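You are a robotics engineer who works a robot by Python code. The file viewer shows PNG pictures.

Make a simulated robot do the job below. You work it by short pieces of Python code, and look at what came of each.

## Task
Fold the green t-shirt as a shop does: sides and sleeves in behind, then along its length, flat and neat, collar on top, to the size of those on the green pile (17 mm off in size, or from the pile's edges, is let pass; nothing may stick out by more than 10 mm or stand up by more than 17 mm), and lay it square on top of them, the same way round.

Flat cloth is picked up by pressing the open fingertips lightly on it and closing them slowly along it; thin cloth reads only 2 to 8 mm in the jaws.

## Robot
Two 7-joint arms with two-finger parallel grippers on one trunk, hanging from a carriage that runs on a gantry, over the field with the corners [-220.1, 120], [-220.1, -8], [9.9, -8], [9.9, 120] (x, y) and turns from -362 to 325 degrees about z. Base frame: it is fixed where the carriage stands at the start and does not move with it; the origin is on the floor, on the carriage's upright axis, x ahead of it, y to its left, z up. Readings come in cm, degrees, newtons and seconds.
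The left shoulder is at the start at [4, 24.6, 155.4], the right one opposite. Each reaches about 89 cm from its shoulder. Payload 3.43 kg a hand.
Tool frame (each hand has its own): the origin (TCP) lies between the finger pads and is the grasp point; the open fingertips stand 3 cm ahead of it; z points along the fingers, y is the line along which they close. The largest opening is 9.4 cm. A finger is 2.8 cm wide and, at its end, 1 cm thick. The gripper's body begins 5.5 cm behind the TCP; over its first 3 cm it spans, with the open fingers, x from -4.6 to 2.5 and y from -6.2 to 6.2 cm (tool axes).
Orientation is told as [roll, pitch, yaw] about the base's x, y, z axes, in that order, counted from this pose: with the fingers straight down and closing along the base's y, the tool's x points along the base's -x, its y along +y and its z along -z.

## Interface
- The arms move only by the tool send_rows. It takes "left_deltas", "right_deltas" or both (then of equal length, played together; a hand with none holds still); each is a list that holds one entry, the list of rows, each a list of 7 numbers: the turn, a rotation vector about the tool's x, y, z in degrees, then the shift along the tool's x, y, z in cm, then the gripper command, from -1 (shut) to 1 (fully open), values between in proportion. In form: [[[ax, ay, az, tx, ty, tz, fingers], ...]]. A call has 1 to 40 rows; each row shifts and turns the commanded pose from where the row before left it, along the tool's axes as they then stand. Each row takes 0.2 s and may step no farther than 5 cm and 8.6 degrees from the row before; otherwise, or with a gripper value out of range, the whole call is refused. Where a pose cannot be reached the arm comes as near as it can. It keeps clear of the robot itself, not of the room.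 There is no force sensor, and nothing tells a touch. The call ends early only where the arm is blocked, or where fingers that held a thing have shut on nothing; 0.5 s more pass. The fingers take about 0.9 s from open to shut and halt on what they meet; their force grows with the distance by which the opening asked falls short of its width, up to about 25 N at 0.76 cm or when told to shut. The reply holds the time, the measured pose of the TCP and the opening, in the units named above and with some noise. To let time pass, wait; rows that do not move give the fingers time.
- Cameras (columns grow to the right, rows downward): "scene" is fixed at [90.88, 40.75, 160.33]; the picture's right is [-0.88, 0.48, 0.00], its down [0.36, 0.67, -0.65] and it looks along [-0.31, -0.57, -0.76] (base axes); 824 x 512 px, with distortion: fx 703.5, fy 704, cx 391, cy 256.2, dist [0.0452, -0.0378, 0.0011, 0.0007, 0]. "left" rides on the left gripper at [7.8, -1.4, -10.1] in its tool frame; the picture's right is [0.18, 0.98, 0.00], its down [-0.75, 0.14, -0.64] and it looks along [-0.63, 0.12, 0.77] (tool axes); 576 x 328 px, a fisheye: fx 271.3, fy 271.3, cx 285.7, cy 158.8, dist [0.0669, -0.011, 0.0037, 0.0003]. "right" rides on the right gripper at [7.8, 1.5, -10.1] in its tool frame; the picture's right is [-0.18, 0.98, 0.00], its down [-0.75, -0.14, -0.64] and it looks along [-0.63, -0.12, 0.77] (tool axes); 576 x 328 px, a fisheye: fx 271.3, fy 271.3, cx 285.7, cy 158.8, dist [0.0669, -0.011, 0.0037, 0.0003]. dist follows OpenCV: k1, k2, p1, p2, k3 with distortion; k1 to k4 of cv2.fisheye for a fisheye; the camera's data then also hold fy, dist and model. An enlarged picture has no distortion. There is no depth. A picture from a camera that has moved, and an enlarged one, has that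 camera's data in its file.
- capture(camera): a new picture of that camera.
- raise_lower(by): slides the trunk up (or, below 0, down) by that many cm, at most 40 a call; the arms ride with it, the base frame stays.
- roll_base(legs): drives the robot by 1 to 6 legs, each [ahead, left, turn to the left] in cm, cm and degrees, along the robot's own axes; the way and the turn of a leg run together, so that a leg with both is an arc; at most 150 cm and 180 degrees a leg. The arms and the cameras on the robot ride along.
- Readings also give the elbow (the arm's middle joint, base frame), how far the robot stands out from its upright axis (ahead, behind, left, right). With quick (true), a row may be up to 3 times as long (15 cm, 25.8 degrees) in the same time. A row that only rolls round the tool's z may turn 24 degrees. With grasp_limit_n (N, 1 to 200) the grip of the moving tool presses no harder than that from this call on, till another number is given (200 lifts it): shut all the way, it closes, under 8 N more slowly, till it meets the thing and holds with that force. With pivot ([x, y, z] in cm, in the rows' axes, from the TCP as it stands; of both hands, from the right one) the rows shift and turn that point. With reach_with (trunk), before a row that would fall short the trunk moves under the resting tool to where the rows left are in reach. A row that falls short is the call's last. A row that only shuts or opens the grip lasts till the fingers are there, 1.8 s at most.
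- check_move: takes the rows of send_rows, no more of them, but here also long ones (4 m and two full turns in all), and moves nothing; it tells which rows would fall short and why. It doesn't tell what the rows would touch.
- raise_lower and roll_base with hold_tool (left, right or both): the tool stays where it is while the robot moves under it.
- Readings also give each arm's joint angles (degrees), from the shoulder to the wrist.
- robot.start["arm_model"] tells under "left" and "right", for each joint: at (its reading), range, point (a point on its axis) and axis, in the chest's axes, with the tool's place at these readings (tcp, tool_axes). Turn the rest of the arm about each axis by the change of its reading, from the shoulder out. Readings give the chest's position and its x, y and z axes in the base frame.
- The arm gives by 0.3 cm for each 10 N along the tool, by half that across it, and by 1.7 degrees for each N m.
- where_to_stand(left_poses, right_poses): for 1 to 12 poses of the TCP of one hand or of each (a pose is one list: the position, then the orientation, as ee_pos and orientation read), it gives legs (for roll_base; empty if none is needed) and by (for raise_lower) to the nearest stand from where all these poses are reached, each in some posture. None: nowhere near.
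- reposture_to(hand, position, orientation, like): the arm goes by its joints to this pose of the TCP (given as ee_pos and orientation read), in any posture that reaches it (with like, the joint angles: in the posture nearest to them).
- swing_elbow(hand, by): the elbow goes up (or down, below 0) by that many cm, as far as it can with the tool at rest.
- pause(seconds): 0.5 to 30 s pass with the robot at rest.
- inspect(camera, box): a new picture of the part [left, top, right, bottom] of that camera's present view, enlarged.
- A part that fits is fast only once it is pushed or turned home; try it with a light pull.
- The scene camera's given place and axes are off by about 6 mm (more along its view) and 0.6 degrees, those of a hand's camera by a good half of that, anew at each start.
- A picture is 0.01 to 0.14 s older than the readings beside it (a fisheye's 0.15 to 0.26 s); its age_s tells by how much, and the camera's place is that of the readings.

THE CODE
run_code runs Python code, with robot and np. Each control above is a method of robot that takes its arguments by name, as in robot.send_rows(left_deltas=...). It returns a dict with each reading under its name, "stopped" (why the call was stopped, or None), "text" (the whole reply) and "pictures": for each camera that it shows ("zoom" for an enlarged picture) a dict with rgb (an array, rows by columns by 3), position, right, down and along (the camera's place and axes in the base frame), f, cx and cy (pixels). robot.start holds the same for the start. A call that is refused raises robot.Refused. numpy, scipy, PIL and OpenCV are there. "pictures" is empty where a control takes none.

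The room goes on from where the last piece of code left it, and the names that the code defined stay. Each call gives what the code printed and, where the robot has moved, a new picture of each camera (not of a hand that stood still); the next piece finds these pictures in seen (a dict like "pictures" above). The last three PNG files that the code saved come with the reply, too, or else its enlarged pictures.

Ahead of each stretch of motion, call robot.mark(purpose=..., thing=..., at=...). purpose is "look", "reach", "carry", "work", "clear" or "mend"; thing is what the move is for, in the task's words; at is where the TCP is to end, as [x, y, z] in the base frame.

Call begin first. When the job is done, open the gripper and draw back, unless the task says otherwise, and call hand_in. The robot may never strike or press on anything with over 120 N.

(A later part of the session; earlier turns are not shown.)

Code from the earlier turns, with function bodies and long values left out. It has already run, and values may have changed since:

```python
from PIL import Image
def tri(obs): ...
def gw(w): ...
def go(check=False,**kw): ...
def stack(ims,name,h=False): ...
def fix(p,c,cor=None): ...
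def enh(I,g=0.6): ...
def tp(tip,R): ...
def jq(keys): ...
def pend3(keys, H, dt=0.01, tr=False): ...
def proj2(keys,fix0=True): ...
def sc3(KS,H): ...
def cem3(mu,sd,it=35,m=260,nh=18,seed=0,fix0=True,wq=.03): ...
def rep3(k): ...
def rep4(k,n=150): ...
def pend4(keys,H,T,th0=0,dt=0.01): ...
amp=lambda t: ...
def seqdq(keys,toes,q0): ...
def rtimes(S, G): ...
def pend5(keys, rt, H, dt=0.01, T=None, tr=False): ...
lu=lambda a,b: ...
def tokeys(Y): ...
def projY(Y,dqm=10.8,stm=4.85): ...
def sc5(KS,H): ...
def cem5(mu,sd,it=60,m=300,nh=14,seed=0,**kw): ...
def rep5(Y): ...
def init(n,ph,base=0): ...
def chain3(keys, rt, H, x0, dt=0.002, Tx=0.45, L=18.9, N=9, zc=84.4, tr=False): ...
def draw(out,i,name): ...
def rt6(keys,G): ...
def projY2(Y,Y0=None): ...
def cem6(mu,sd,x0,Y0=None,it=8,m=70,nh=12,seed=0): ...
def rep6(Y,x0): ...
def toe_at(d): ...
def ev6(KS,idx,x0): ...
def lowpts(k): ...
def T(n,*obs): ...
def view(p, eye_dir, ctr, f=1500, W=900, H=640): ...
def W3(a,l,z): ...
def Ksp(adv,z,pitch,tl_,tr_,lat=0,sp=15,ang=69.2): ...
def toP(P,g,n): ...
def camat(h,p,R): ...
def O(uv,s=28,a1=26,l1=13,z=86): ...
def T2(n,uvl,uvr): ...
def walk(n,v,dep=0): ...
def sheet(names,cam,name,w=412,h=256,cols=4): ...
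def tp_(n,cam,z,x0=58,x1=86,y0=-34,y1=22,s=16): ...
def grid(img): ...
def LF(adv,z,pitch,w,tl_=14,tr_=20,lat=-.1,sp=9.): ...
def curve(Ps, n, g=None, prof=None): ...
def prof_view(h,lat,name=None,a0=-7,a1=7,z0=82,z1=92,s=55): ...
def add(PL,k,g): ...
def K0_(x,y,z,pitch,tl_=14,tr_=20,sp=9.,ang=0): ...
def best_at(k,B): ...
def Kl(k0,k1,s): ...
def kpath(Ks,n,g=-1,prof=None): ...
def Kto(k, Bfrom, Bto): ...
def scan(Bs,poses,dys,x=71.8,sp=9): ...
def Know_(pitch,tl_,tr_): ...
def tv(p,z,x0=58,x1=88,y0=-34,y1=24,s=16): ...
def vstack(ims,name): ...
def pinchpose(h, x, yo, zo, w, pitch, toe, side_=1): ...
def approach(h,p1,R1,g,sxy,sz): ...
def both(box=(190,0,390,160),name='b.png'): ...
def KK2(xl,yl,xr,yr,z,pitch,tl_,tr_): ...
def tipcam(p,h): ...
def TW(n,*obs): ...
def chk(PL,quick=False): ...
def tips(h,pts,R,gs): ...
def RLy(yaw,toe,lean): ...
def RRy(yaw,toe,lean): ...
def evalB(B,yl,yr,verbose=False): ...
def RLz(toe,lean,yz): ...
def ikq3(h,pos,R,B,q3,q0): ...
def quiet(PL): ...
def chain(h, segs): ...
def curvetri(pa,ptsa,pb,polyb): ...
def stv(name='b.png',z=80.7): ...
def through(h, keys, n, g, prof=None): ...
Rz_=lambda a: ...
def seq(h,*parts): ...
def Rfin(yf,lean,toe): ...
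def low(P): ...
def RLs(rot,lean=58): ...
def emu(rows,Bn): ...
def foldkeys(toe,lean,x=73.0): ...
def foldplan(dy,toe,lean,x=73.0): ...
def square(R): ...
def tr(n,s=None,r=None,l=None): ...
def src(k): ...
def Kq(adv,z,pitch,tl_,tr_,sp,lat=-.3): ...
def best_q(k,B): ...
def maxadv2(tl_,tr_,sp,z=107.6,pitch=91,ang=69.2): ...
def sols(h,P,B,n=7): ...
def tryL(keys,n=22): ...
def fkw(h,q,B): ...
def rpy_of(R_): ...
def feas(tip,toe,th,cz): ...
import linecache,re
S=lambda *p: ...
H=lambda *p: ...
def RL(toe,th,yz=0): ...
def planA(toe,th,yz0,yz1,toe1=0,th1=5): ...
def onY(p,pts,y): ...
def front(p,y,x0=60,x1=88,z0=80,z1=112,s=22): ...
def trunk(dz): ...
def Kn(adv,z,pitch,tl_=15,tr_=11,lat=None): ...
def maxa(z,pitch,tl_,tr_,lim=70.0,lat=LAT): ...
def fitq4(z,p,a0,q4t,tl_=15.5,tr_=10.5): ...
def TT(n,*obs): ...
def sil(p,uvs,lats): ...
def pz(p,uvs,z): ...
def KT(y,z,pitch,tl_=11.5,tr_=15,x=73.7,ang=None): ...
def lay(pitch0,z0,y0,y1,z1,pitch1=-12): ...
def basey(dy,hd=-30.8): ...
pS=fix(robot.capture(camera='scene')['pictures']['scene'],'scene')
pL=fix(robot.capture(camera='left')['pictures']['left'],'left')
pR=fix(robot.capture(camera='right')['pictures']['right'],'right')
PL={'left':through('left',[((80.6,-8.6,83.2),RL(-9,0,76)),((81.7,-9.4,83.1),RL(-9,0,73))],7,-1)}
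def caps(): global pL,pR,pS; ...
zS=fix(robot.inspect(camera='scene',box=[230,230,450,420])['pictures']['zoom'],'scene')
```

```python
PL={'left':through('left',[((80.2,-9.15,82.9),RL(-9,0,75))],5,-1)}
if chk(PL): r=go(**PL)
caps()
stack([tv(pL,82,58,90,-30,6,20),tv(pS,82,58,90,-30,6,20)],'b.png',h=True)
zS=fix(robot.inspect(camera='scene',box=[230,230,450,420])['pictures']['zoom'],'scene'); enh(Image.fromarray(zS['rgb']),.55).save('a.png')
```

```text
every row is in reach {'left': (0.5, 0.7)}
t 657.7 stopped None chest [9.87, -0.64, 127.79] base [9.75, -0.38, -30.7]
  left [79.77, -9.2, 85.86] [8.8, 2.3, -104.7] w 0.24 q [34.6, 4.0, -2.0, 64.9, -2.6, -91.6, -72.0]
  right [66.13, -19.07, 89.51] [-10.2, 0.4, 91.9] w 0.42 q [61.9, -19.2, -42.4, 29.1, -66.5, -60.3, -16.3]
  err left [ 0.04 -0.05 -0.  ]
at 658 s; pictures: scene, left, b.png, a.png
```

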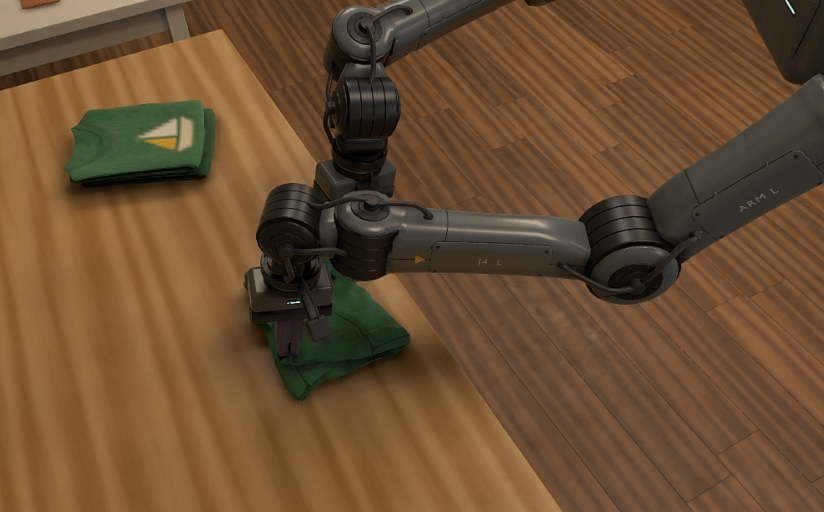

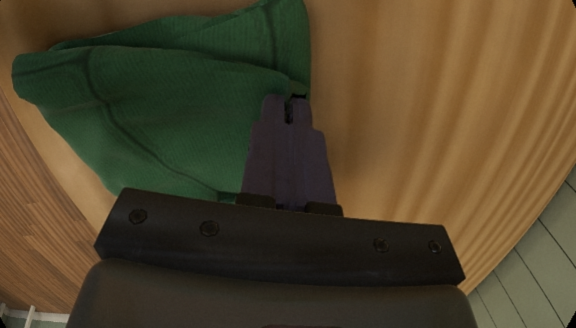

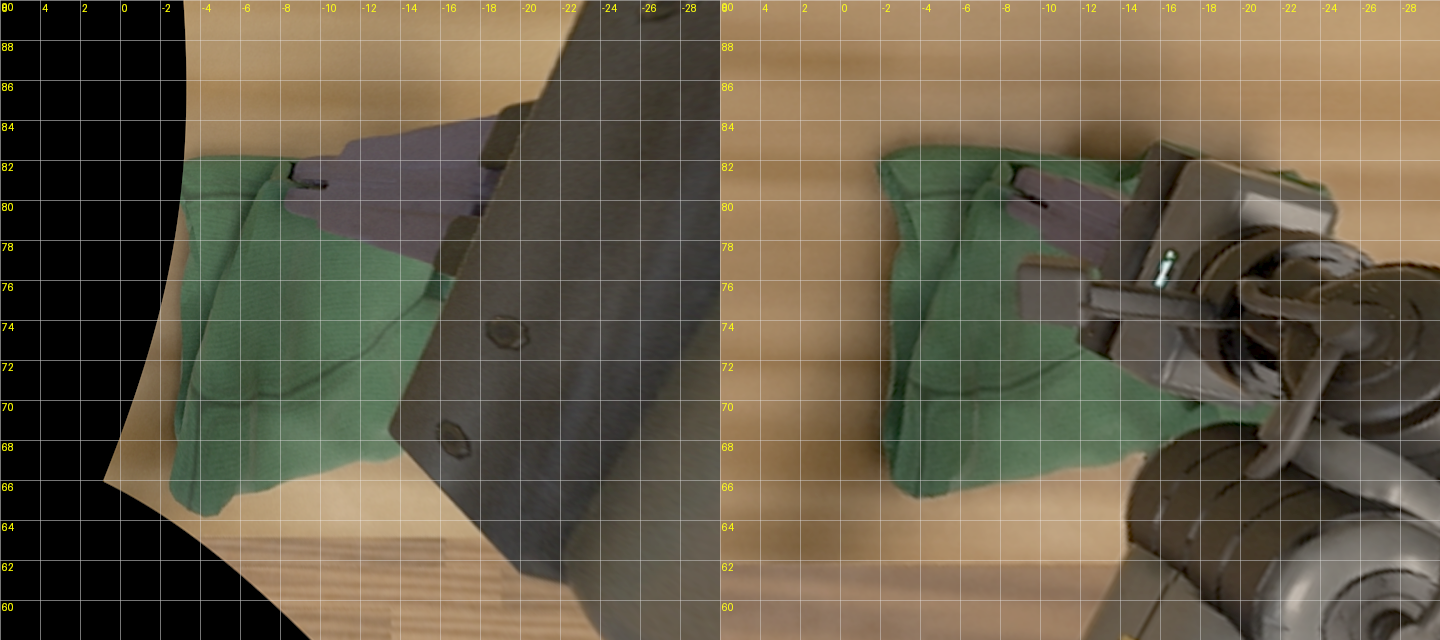

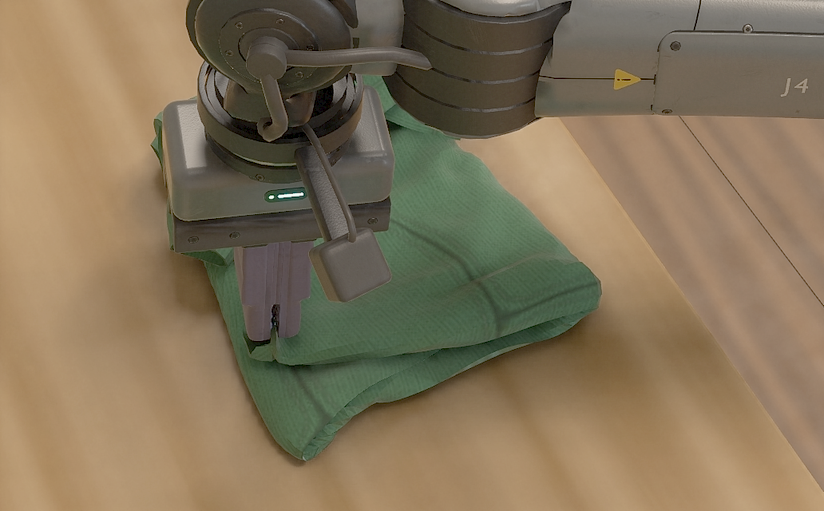

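```python
robot.mark(purpose='mend',thing='far hem corner of the green t-shirt',at=[81.3,-17.0,92.5])
def rel():
    o=[]
    for (dx,dz,w) in ((0.15,0.05,1.0),(0.3,0.2,1.6),(0.35,0.45,1.8),(0.35,0.9,2.0)):
        o.append(tp((80.2+dx,-9.15,82.9+dz),RL(-9,0,75))+(gw(w),))
    return o
PL={'left':seq('left',rel,lambda:through('left',[((80.6,-9.4,86.3),RL(-7,0,78)),((81.0,-12.5,89.0),RL(-3,0,83)),((81.3,-17.0,89.5),RL(2,0,88))],14,gw(4.1)))}
if chk(PL): r=go(**PL)
caps()
stack([tv(pL,82.5,58,90,-30,6,20),tv(pS,82.5,58,90,-30,6,20)],'b.png',h=True)
zS=fix(robot.inspect(camera='scene',box=[230,230,450,420])['pictures']['zoom'],'scene'); enh(Image.fromarray(zS['rgb']),.55).save('a.png')
stack([enh(Image.fromarray(pL['rgb']),.6).resize((864,492)),enh(Image.fromarray(pR['rgb']),.6).resize((864,492))],'c.png')
```

```text
every row is in reach {'left': (1.0, 1.5)}
t 661.8 stopped None chest [9.86, -0.63, 127.79] base [9.75, -0.38, -30.7]
  left [81.42, -17.08, 92.49] [-2.1, -0.1, -92.0] w 4.08 q [57.9, -2.0, -0.3, 35.6, 3.0, -95.2, -62.5]
  right [66.12, -19.07, 89.5] [-10.2, 0.4, 91.9] w 0.42 q [61.9, -19.2, -42.4, 29.1, -66.5, -60.3, -16.4]
  err left [ 0.02 -0.08 -0.01]
at 662 s; pictures: scene, left, b.png, a.png, c.png
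```

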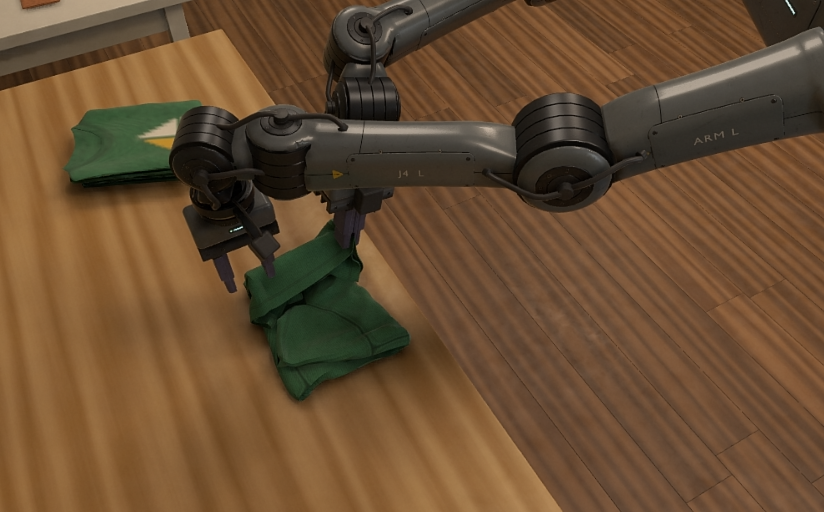

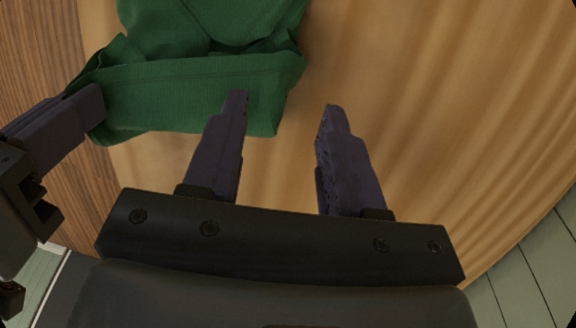

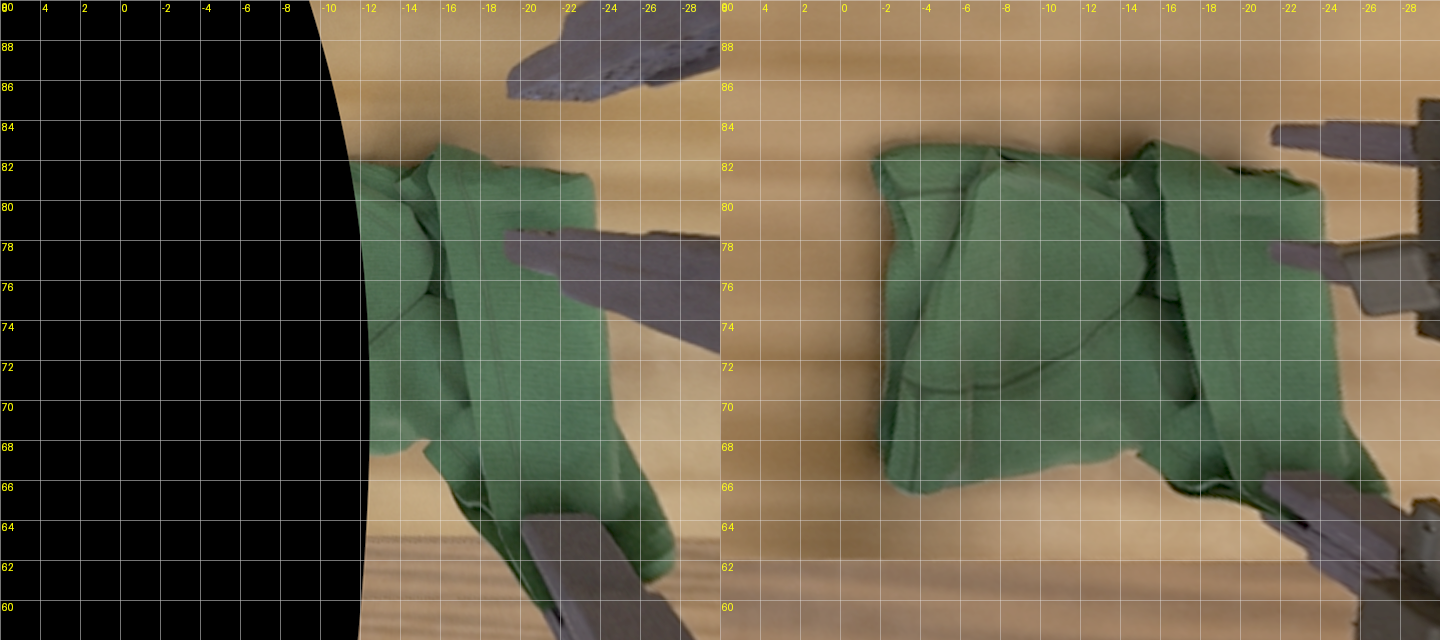

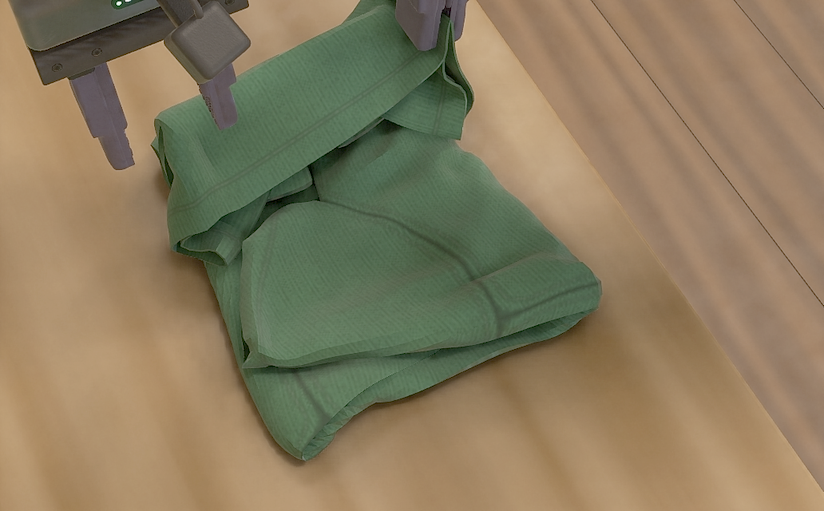

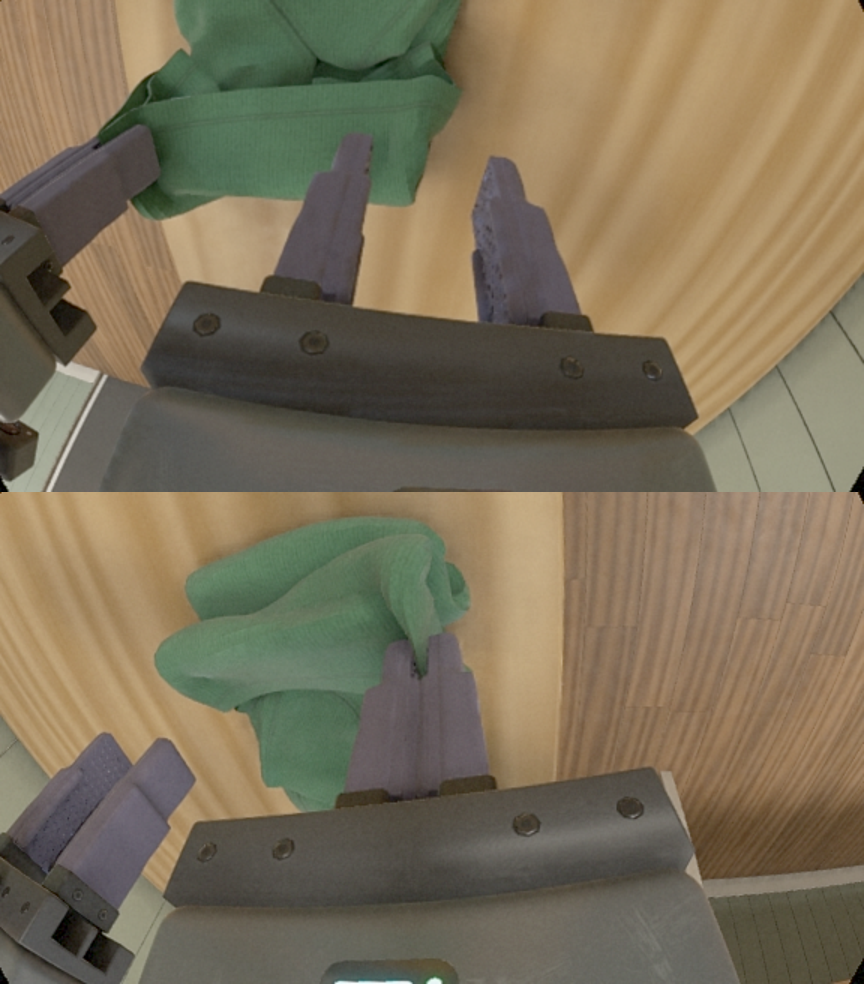

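```python
zL=fix(robot.inspect(camera='left',box=[190,0,370,150])['pictures']['zoom'],'left'); enh(Image.fromarray(zL['rgb']),.55).save('a.png')
zS=fix(robot.inspect(camera='scene',box=[225,255,335,345])['pictures']['zoom'],'scene'); enh(Image.fromarray(zS['rgb']),.5).save('b.png')
zR=fix(robot.inspect(camera='right',box=[80,10,330,170])['pictures']['zoom'],'right'); enh(Image.fromarray(zR['rgb']),.6).save('c.png')
print(zL['rgb'].shape,zS['rgb'].shape,zR['rgb'].shape)
```

```text
(576, 576, 3) (511, 824, 3) (576, 576, 3)
at 662 s; pictures: a.png, b.png, c.png
```

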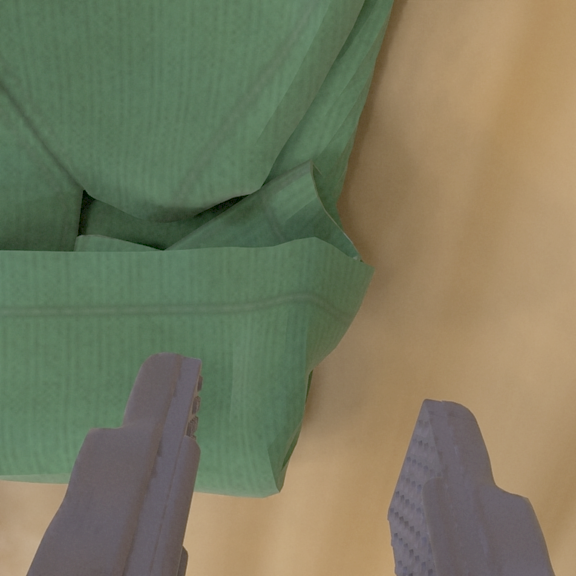

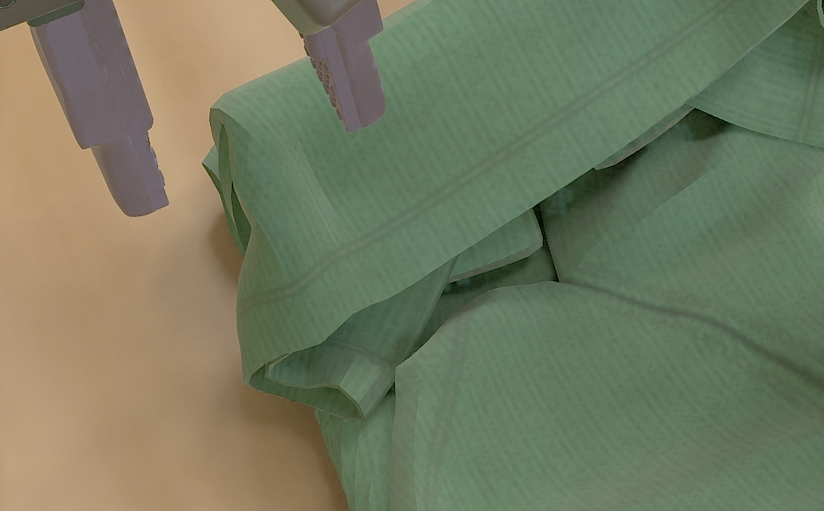

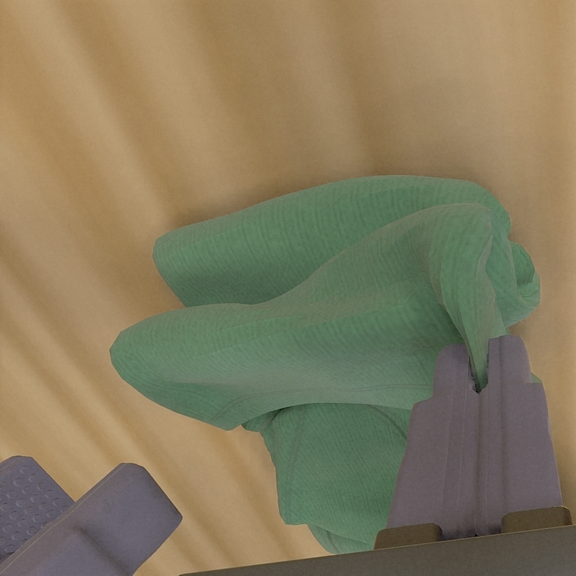

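```python
for nm,a,b in (('A crease',(318,237),(322,343)),('B corner',(374,267),(244,383)),('C flap',(311,162),(362,417)),('C2',(311,162),(340,388)),('D turn',(280,492),(212,108)),('flapend',(78,236),(541,243)),('stitch',(305,297),(312,272)),('waist',(312,368),(250,228))):
    print(nm,tri([(zL,a),(zS,b)]))
```

```text
A crease (array([ 81.21, -15.05,  83.51]), [0.09, 0.09])
B corner (array([ 82.96, -16.17,  81.68]), [0.01, 0.01])
C flap (array([ 80.86, -13.87,  81.69]), [0.01, 0.01])
C2 (array([ 81.06, -13.53,  83.53]), [0.2, 0.2])
D turn (array([ 81.24, -20.75,  86.25]), [0.07, 0.07])
flapend (array([ 74.88, -16.77,  81.36]), [0.03, 0.03])
stitch (array([ 80.99, -15.84,  85.28]), [0.2, 0.2])
waist (array([ 81.6 , -17.69,  85.22]), [0.01, 0.01])
at 662 s; pictures: none, as the robot has not moved
```

```python
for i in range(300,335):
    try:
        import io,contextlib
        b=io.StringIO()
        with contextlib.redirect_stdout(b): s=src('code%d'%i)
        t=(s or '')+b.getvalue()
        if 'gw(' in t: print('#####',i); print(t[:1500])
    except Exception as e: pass
```

```text
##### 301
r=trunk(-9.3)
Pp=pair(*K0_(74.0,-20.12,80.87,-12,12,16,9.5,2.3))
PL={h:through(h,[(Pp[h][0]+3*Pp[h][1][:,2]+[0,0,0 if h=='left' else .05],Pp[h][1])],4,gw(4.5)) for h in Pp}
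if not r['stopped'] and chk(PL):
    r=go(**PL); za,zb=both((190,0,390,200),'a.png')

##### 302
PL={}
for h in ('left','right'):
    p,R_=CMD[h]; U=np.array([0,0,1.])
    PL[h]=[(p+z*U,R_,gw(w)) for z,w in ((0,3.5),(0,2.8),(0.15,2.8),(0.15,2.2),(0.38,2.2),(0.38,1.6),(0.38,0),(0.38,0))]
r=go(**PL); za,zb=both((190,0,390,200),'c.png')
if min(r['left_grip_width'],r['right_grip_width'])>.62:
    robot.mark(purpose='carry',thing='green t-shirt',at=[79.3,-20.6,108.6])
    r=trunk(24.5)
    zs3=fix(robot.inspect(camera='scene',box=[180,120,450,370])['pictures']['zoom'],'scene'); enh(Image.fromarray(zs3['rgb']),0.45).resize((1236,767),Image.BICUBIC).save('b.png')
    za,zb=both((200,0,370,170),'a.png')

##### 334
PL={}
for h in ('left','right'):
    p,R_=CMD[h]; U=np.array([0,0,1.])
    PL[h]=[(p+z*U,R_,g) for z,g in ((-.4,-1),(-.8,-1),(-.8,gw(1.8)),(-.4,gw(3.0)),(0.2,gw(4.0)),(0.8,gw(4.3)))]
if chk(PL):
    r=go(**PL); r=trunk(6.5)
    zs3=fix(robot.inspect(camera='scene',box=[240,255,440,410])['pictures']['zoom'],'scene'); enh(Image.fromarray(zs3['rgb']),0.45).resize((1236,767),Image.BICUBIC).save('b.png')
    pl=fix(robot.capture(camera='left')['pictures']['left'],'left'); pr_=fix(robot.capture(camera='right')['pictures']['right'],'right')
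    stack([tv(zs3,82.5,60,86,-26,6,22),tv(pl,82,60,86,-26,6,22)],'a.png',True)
at 662 s; pictures: none, as the robot has not moved
```

```python
ks=sorted([int(k[4:]) for k in linecache.cache if k.startswith('code') and k[4:].isdigit()])
print(ks[-1])
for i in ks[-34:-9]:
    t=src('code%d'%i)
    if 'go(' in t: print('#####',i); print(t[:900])
```

```text
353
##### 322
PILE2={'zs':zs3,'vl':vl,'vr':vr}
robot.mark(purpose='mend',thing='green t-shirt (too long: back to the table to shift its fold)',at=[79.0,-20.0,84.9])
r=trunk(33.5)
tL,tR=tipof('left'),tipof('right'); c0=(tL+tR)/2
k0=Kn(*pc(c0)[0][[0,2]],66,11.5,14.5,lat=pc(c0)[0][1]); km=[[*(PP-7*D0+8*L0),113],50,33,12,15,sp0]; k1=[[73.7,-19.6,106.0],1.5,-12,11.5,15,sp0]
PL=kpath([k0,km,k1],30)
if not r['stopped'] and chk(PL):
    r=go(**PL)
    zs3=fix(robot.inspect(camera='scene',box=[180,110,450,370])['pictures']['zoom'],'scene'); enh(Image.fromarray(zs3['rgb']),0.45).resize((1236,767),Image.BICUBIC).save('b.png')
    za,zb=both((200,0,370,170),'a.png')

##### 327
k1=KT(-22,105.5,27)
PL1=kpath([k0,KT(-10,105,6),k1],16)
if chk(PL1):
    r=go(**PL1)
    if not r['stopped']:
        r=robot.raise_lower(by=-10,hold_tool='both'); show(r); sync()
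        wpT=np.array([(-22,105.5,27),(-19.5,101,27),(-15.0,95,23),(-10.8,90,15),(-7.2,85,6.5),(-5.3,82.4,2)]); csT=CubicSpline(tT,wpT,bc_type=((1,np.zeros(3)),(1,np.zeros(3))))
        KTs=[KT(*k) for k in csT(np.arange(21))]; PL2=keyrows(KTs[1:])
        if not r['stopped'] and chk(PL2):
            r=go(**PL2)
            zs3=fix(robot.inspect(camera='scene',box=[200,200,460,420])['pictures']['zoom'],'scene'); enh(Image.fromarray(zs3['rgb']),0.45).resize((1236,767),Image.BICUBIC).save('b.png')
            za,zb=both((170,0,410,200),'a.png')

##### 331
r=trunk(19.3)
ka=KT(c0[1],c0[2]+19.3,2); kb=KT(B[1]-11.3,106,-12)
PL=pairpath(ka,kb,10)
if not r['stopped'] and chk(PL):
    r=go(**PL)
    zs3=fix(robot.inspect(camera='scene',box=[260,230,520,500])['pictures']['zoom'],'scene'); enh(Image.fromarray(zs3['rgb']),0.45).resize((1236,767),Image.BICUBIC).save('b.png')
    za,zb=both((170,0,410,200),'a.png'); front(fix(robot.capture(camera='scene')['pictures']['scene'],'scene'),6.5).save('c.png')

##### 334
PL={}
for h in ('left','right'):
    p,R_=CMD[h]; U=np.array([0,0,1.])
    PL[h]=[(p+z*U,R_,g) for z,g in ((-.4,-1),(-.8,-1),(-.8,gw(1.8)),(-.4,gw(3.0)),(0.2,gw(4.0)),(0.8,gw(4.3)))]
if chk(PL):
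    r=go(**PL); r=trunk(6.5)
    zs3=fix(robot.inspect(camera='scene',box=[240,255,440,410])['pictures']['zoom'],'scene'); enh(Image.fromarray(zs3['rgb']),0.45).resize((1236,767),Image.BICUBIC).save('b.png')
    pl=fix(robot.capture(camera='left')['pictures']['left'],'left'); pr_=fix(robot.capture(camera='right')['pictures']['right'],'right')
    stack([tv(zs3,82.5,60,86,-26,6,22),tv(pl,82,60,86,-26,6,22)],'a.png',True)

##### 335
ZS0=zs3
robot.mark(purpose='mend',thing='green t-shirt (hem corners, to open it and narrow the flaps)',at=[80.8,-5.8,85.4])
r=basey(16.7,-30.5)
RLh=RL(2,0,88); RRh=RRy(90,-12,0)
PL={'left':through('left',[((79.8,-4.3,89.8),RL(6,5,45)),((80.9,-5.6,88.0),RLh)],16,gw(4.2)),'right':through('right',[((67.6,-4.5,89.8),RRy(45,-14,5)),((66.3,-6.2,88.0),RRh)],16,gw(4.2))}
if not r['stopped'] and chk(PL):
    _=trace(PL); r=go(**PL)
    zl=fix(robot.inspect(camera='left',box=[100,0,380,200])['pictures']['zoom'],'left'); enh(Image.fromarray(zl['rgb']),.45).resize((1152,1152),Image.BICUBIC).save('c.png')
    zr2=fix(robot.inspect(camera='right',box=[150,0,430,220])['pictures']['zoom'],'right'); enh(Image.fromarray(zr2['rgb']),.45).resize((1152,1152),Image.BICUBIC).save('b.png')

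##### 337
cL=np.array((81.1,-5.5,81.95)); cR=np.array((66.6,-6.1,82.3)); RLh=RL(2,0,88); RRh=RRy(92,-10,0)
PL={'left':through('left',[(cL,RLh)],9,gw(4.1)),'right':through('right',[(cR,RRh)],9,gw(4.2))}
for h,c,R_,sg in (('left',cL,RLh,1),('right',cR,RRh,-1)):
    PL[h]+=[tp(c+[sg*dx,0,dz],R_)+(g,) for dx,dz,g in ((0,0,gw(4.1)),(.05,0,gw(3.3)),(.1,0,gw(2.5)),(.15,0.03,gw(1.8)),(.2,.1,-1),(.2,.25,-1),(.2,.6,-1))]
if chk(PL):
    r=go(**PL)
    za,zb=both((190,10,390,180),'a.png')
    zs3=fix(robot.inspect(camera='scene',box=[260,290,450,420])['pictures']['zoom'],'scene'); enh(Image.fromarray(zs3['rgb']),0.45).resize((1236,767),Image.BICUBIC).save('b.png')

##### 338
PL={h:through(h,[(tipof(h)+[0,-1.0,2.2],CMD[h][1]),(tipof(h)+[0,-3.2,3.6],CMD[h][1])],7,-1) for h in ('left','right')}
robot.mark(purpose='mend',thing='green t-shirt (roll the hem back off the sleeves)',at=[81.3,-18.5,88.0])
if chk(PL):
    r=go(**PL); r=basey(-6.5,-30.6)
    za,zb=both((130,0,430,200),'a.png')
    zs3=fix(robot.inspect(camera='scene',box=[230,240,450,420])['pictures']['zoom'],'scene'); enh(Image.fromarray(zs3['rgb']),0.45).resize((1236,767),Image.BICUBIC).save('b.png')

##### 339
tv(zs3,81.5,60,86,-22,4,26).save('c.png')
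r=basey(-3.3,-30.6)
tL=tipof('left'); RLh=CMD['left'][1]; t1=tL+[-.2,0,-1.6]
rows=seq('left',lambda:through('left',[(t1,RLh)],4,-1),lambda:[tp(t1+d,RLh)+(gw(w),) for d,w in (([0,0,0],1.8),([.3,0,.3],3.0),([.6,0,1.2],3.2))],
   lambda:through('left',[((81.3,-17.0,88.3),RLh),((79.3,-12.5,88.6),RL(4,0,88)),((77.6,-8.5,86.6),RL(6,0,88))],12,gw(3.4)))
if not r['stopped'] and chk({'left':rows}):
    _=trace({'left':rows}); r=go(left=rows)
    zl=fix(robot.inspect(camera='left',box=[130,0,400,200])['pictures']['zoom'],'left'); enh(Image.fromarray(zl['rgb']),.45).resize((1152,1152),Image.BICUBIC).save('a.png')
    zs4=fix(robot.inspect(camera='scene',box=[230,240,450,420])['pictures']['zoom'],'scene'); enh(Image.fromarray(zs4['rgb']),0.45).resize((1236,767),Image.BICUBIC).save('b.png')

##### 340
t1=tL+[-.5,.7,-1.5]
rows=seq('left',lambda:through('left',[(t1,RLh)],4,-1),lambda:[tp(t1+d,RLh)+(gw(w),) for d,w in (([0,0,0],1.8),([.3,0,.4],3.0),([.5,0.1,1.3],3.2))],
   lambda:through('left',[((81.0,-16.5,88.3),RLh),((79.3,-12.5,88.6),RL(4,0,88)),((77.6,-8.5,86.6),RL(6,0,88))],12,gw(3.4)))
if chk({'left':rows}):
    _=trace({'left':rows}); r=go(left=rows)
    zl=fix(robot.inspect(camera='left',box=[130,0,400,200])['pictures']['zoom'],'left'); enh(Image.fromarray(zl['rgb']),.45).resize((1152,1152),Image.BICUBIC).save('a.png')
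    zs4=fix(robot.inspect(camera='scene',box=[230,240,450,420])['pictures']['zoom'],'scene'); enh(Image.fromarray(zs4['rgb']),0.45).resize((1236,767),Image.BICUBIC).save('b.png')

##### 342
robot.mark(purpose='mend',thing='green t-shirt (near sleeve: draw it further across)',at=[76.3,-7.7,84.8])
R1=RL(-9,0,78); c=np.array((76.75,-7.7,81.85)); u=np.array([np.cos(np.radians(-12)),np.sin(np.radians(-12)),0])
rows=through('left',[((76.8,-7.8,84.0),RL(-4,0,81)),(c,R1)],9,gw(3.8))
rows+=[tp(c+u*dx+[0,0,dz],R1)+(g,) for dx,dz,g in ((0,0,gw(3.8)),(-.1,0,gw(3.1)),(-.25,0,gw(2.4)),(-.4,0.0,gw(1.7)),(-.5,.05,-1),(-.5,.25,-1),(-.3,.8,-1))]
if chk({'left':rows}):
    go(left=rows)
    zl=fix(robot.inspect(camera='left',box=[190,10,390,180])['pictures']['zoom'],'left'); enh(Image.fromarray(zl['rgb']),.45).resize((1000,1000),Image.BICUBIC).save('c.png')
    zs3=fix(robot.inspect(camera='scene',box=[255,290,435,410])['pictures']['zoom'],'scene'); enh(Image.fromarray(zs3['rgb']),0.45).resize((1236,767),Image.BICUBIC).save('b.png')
at 662 s; pictures: none, as the robot has not moved
```

```python
robot.mark(purpose='mend',thing='far hem corner of the green t-shirt',at=[81.7,-16.5,85.3])
cL=np.array((81.55,-16.5,82.3)); RLh=RL(2,0,88)
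PL={'left':through('left',[((81.55,-16.5,85.5),RLh),(cL,RLh)],9,gw(4.1))}
PL['left']+=[tp(cL+[dx,0,dz],RLh)+(g,) for dx,dz,g in ((0,0,gw(4.1)),(-.05,0,gw(3.3)),(-.1,0,gw(2.5)),(-.1,0.03,gw(1.8)),(-.1,.1,-1),(-.1,.25,-1),(-.1,.9,-1))]
if chk(PL):
    r=go(**PL)
    zL=fix(robot.inspect(camera='left',box=[170,0,390,190])['pictures']['zoom'],'left'); enh(Image.fromarray(zL['rgb']),.55).save('a.png')
    zS=fix(robot.inspect(camera='scene',box=[225,255,335,345])['pictures']['zoom'],'scene'); enh(Image.fromarray(zS['rgb']),.5).save('b.png')
    zR=fix(robot.inspect(camera='right',box=[80,10,330,170])['pictures']['zoom'],'right'); enh(Image.fromarray(zR['rgb']),.6).save('c.png')
```

```text
left hand would fall short: row 9 (row 9: the arm is stretched; short by 0.4 cm and 0.0 degrees; another posture of the arm reaches the last pose; with reach_with the robot looks for a place from which the rows are in reach) {'left': (1.0, 0.0)}
at 662 s; pictures: scene
```

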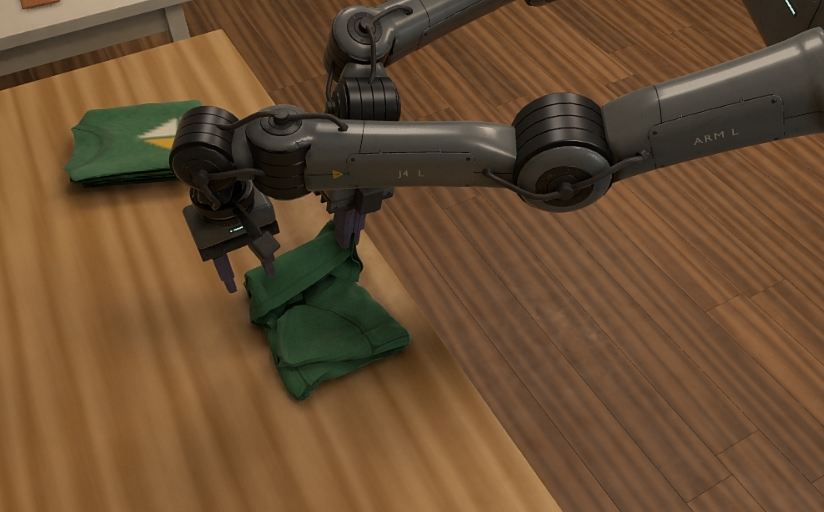

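```python
RLh=RL(-2,0,88)
PL={'left':through('left',[((81.5,-16.5,85.5),RL(-1,0,88)),(cL,RLh)],9,gw(4.1))}
PL['left']+=[tp(cL+[dx,0,dz],RLh)+(g,) for dx,dz,g in ((0,0,gw(4.1)),(-.05,0,gw(3.3)),(-.1,0,gw(2.5)),(-.1,0.03,gw(1.8)),(-.1,.1,-1),(-.1,.25,-1),(-.1,.9,-1))]
if chk(PL):
    r=go(**PL)
    zL=fix(robot.inspect(camera='left',box=[170,0,390,190])['pictures']['zoom'],'left'); enh(Image.fromarray(zL['rgb']),.55).save('a.png')
    zS=fix(robot.inspect(camera='scene',box=[225,255,335,345])['pictures']['zoom'],'scene'); enh(Image.fromarray(zS['rgb']),.5).save('b.png')
    zR=fix(robot.inspect(camera='right',box=[80,10,330,170])['pictures']['zoom'],'right'); enh(Image.fromarray(zR['rgb']),.6).save('c.png')
```

```text
every row is in reach {'left': (1.1, 0.8)}
t 672.5 stopped None chest [9.87, -0.64, 127.79] base [9.75, -0.37, -30.7]
  left [81.45, -16.58, 86.22] [2.2, 0.2, -92.1] w 0.3 q [54.1, -1.6, -2.5, 32.5, 2.4, -84.8, -61.2]
  right [66.15, -19.07, 89.51] [-10.3, 0.4, 91.9] w 0.42 q [61.9, -19.2, -42.5, 29.2, -66.5, -60.3, -16.4]
  err left [ 0.1  -0.08  0.02]
at 673 s; pictures: scene, left, a.png, b.png, c.png
```

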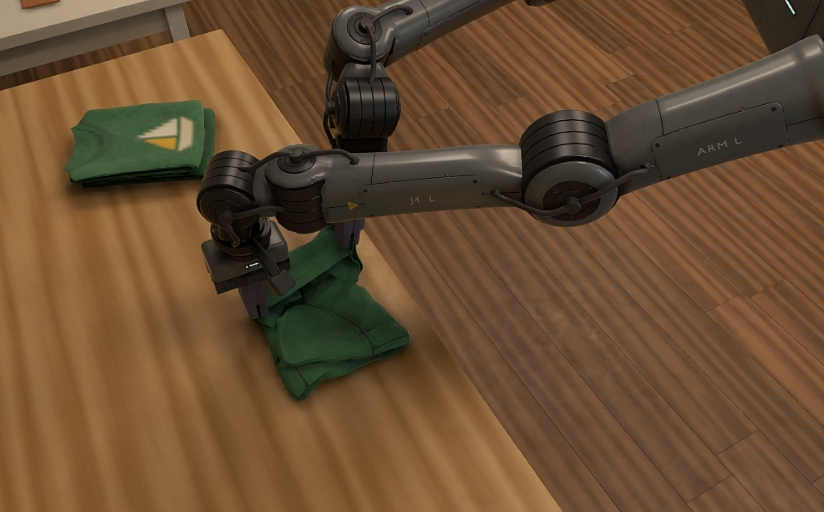

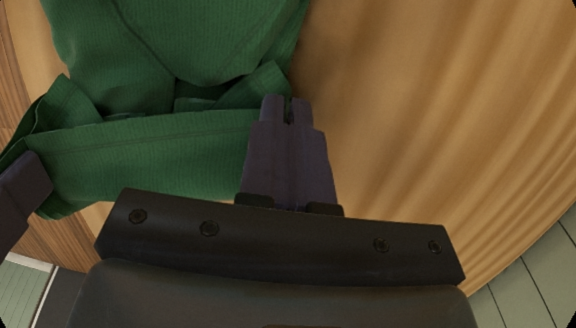

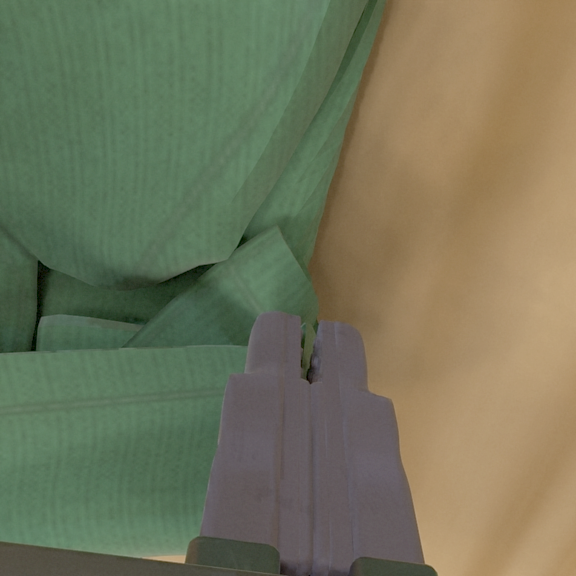

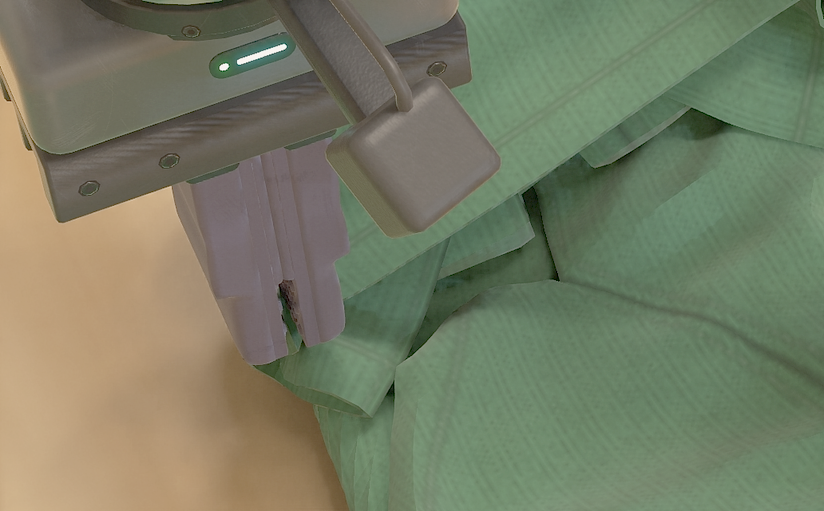

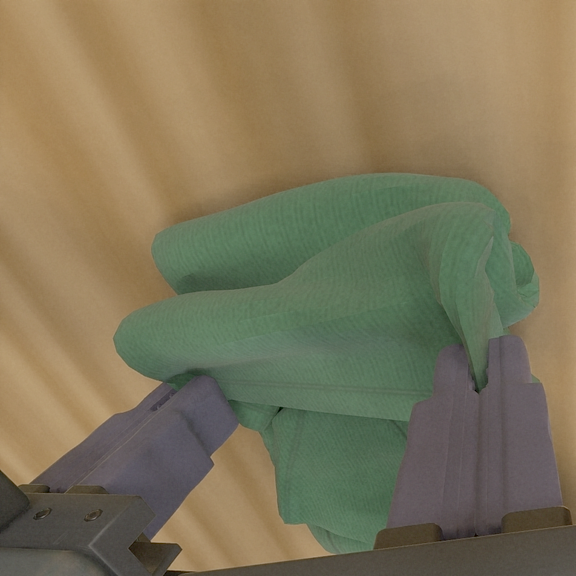

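```python
robot.mark(purpose='mend',thing='hem of the green t-shirt (lay it forward again)',at=[81.3,-0.8,86.5])
PL={'left':through('left',[((81.4,-16.0,85.8),RL(-2,0,88))],6,-1),'right':through('right',[((66.7,-17.2,86.2),RRy(92,-10,0))],6,-1)}
if chk(PL):
    r=go(**PL)
    zL=fix(robot.inspect(camera='left',box=[100,0,390,190])['pictures']['zoom'],'left'); enh(Image.fromarray(zL['rgb']),.55).save('a.png')
    zS=fix(robot.inspect(camera='scene',box=[225,220,405,345])['pictures']['zoom'],'scene'); enh(Image.fromarray(zS['rgb']),.45).resize((1236,767),Image.BICUBIC).save('b.png')
    zR=fix(robot.inspect(camera='right',box=[80,10,330,170])['pictures']['zoom'],'right'); enh(Image.fromarray(zR['rgb']),.6).save('c.png')
```

```text
every row is in reach {'left': (0.7, 0.0), 'right': (0.5, 0.1)}
t 674.2 stopped None chest [9.86, -0.63, 127.79] base [9.75, -0.37, -30.7]
  left [81.38, -16.08, 88.73] [2.2, 0.2, -92.1] w 0.3 q [52.0, -1.1, -2.5, 40.3, 2.2, -90.5, -61.3]
  right [66.17, -17.32, 89.14] [-10.2, 0.4, 91.9] w 0.42 q [61.6, -20.9, -43.2, 28.1, -64.7, -60.4, -16.6]
  err left [ 0.08 -0.08 -0.07]
  err right [-0.01 -0.12 -0.01]
at 674 s; pictures: scene, right, left, a.png, b.png, c.png
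```

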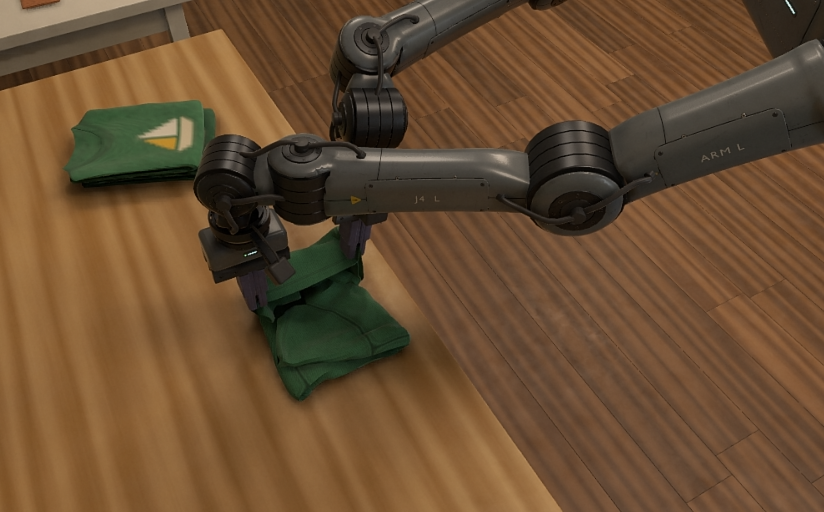

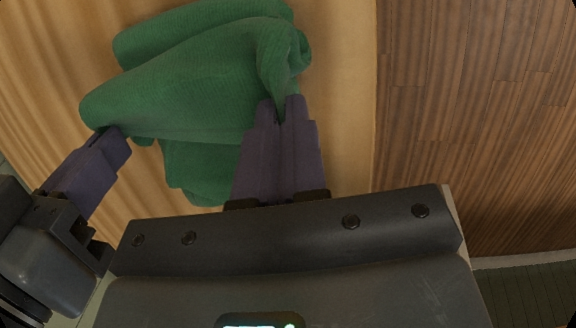

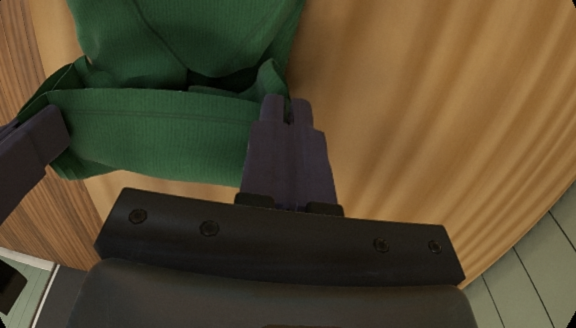

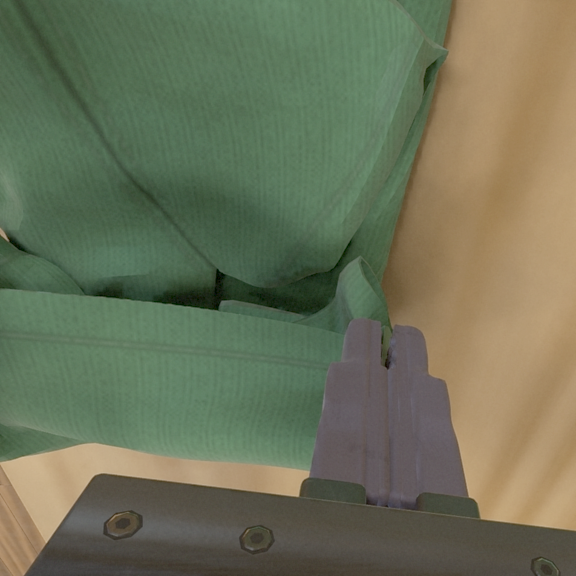

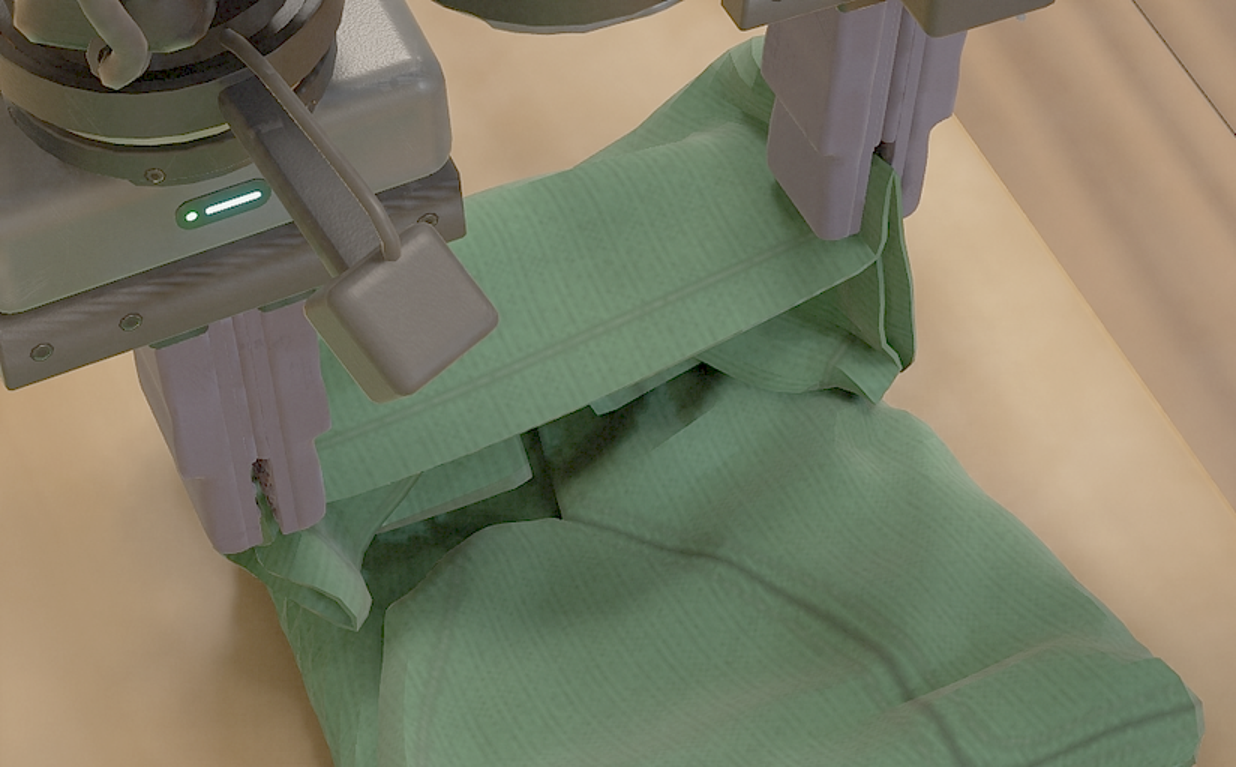

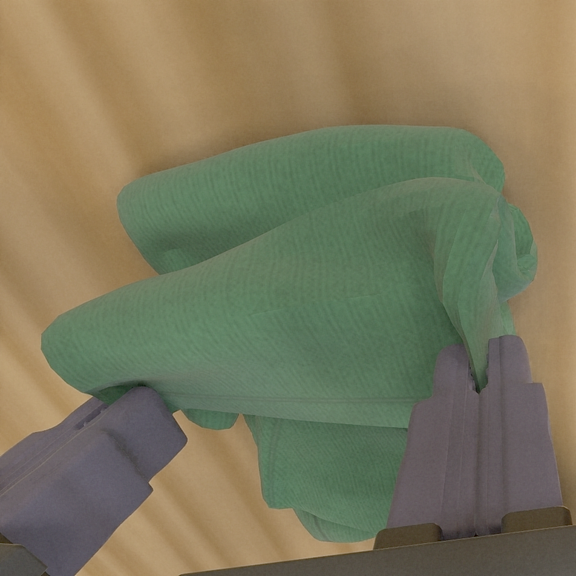

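```python
PL={'left':through('left',[((81.5,-15.2,87.6),RL(-2,0,88))],5,-1),'right':through('right',[((66.6,-16.3,87.6),RRy(92,-10,0))],5,-1)}
if chk(PL):
    r=go(**PL); r=basey(6.5,-30.7)
    zL=fix(robot.inspect(camera='left',box=[100,0,390,190])['pictures']['zoom'],'left'); enh(Image.fromarray(zL['rgb']),.55).save('a.png')
    zS=fix(robot.inspect(camera='scene',box=[235,250,435,410])['pictures']['zoom'],'scene'); enh(Image.fromarray(zS['rgb']),.45).resize((1236,767),Image.BICUBIC).save('b.png')
    caps(); tv(pR,81.5,58,90,-30,6,20).save('c.png')
```

```text
every row is in reach {'left': (0.7, 0.0), 'right': (0.6, 0.0)}
t 675.8 stopped None chest [9.87, -0.64, 127.79] base [9.75, -0.37, -30.7]
  left [81.49, -15.23, 90.63] [2.3, 0.2, -92.1] w 0.3 q [50.8, -0.4, -2.1, 45.5, 1.8, -94.4, -61.7]
  right [66.04, -16.35, 90.55] [-10.2, 0.4, 91.9] w 0.42 q [62.0, -21.7, -42.0, 29.4, -67.6, -62.2, -13.5]
  err left [ 0.09 -0.03  0.03]
  err right [-0.04 -0.05 -0.  ]
base None (9.82, 5.77, -30.5, 127.79) [81.6 -8.7 87.6] [66.5 -9.8 87.6]
at 678 s; pictures: scene, right, left, a.png, b.png, c.png
```

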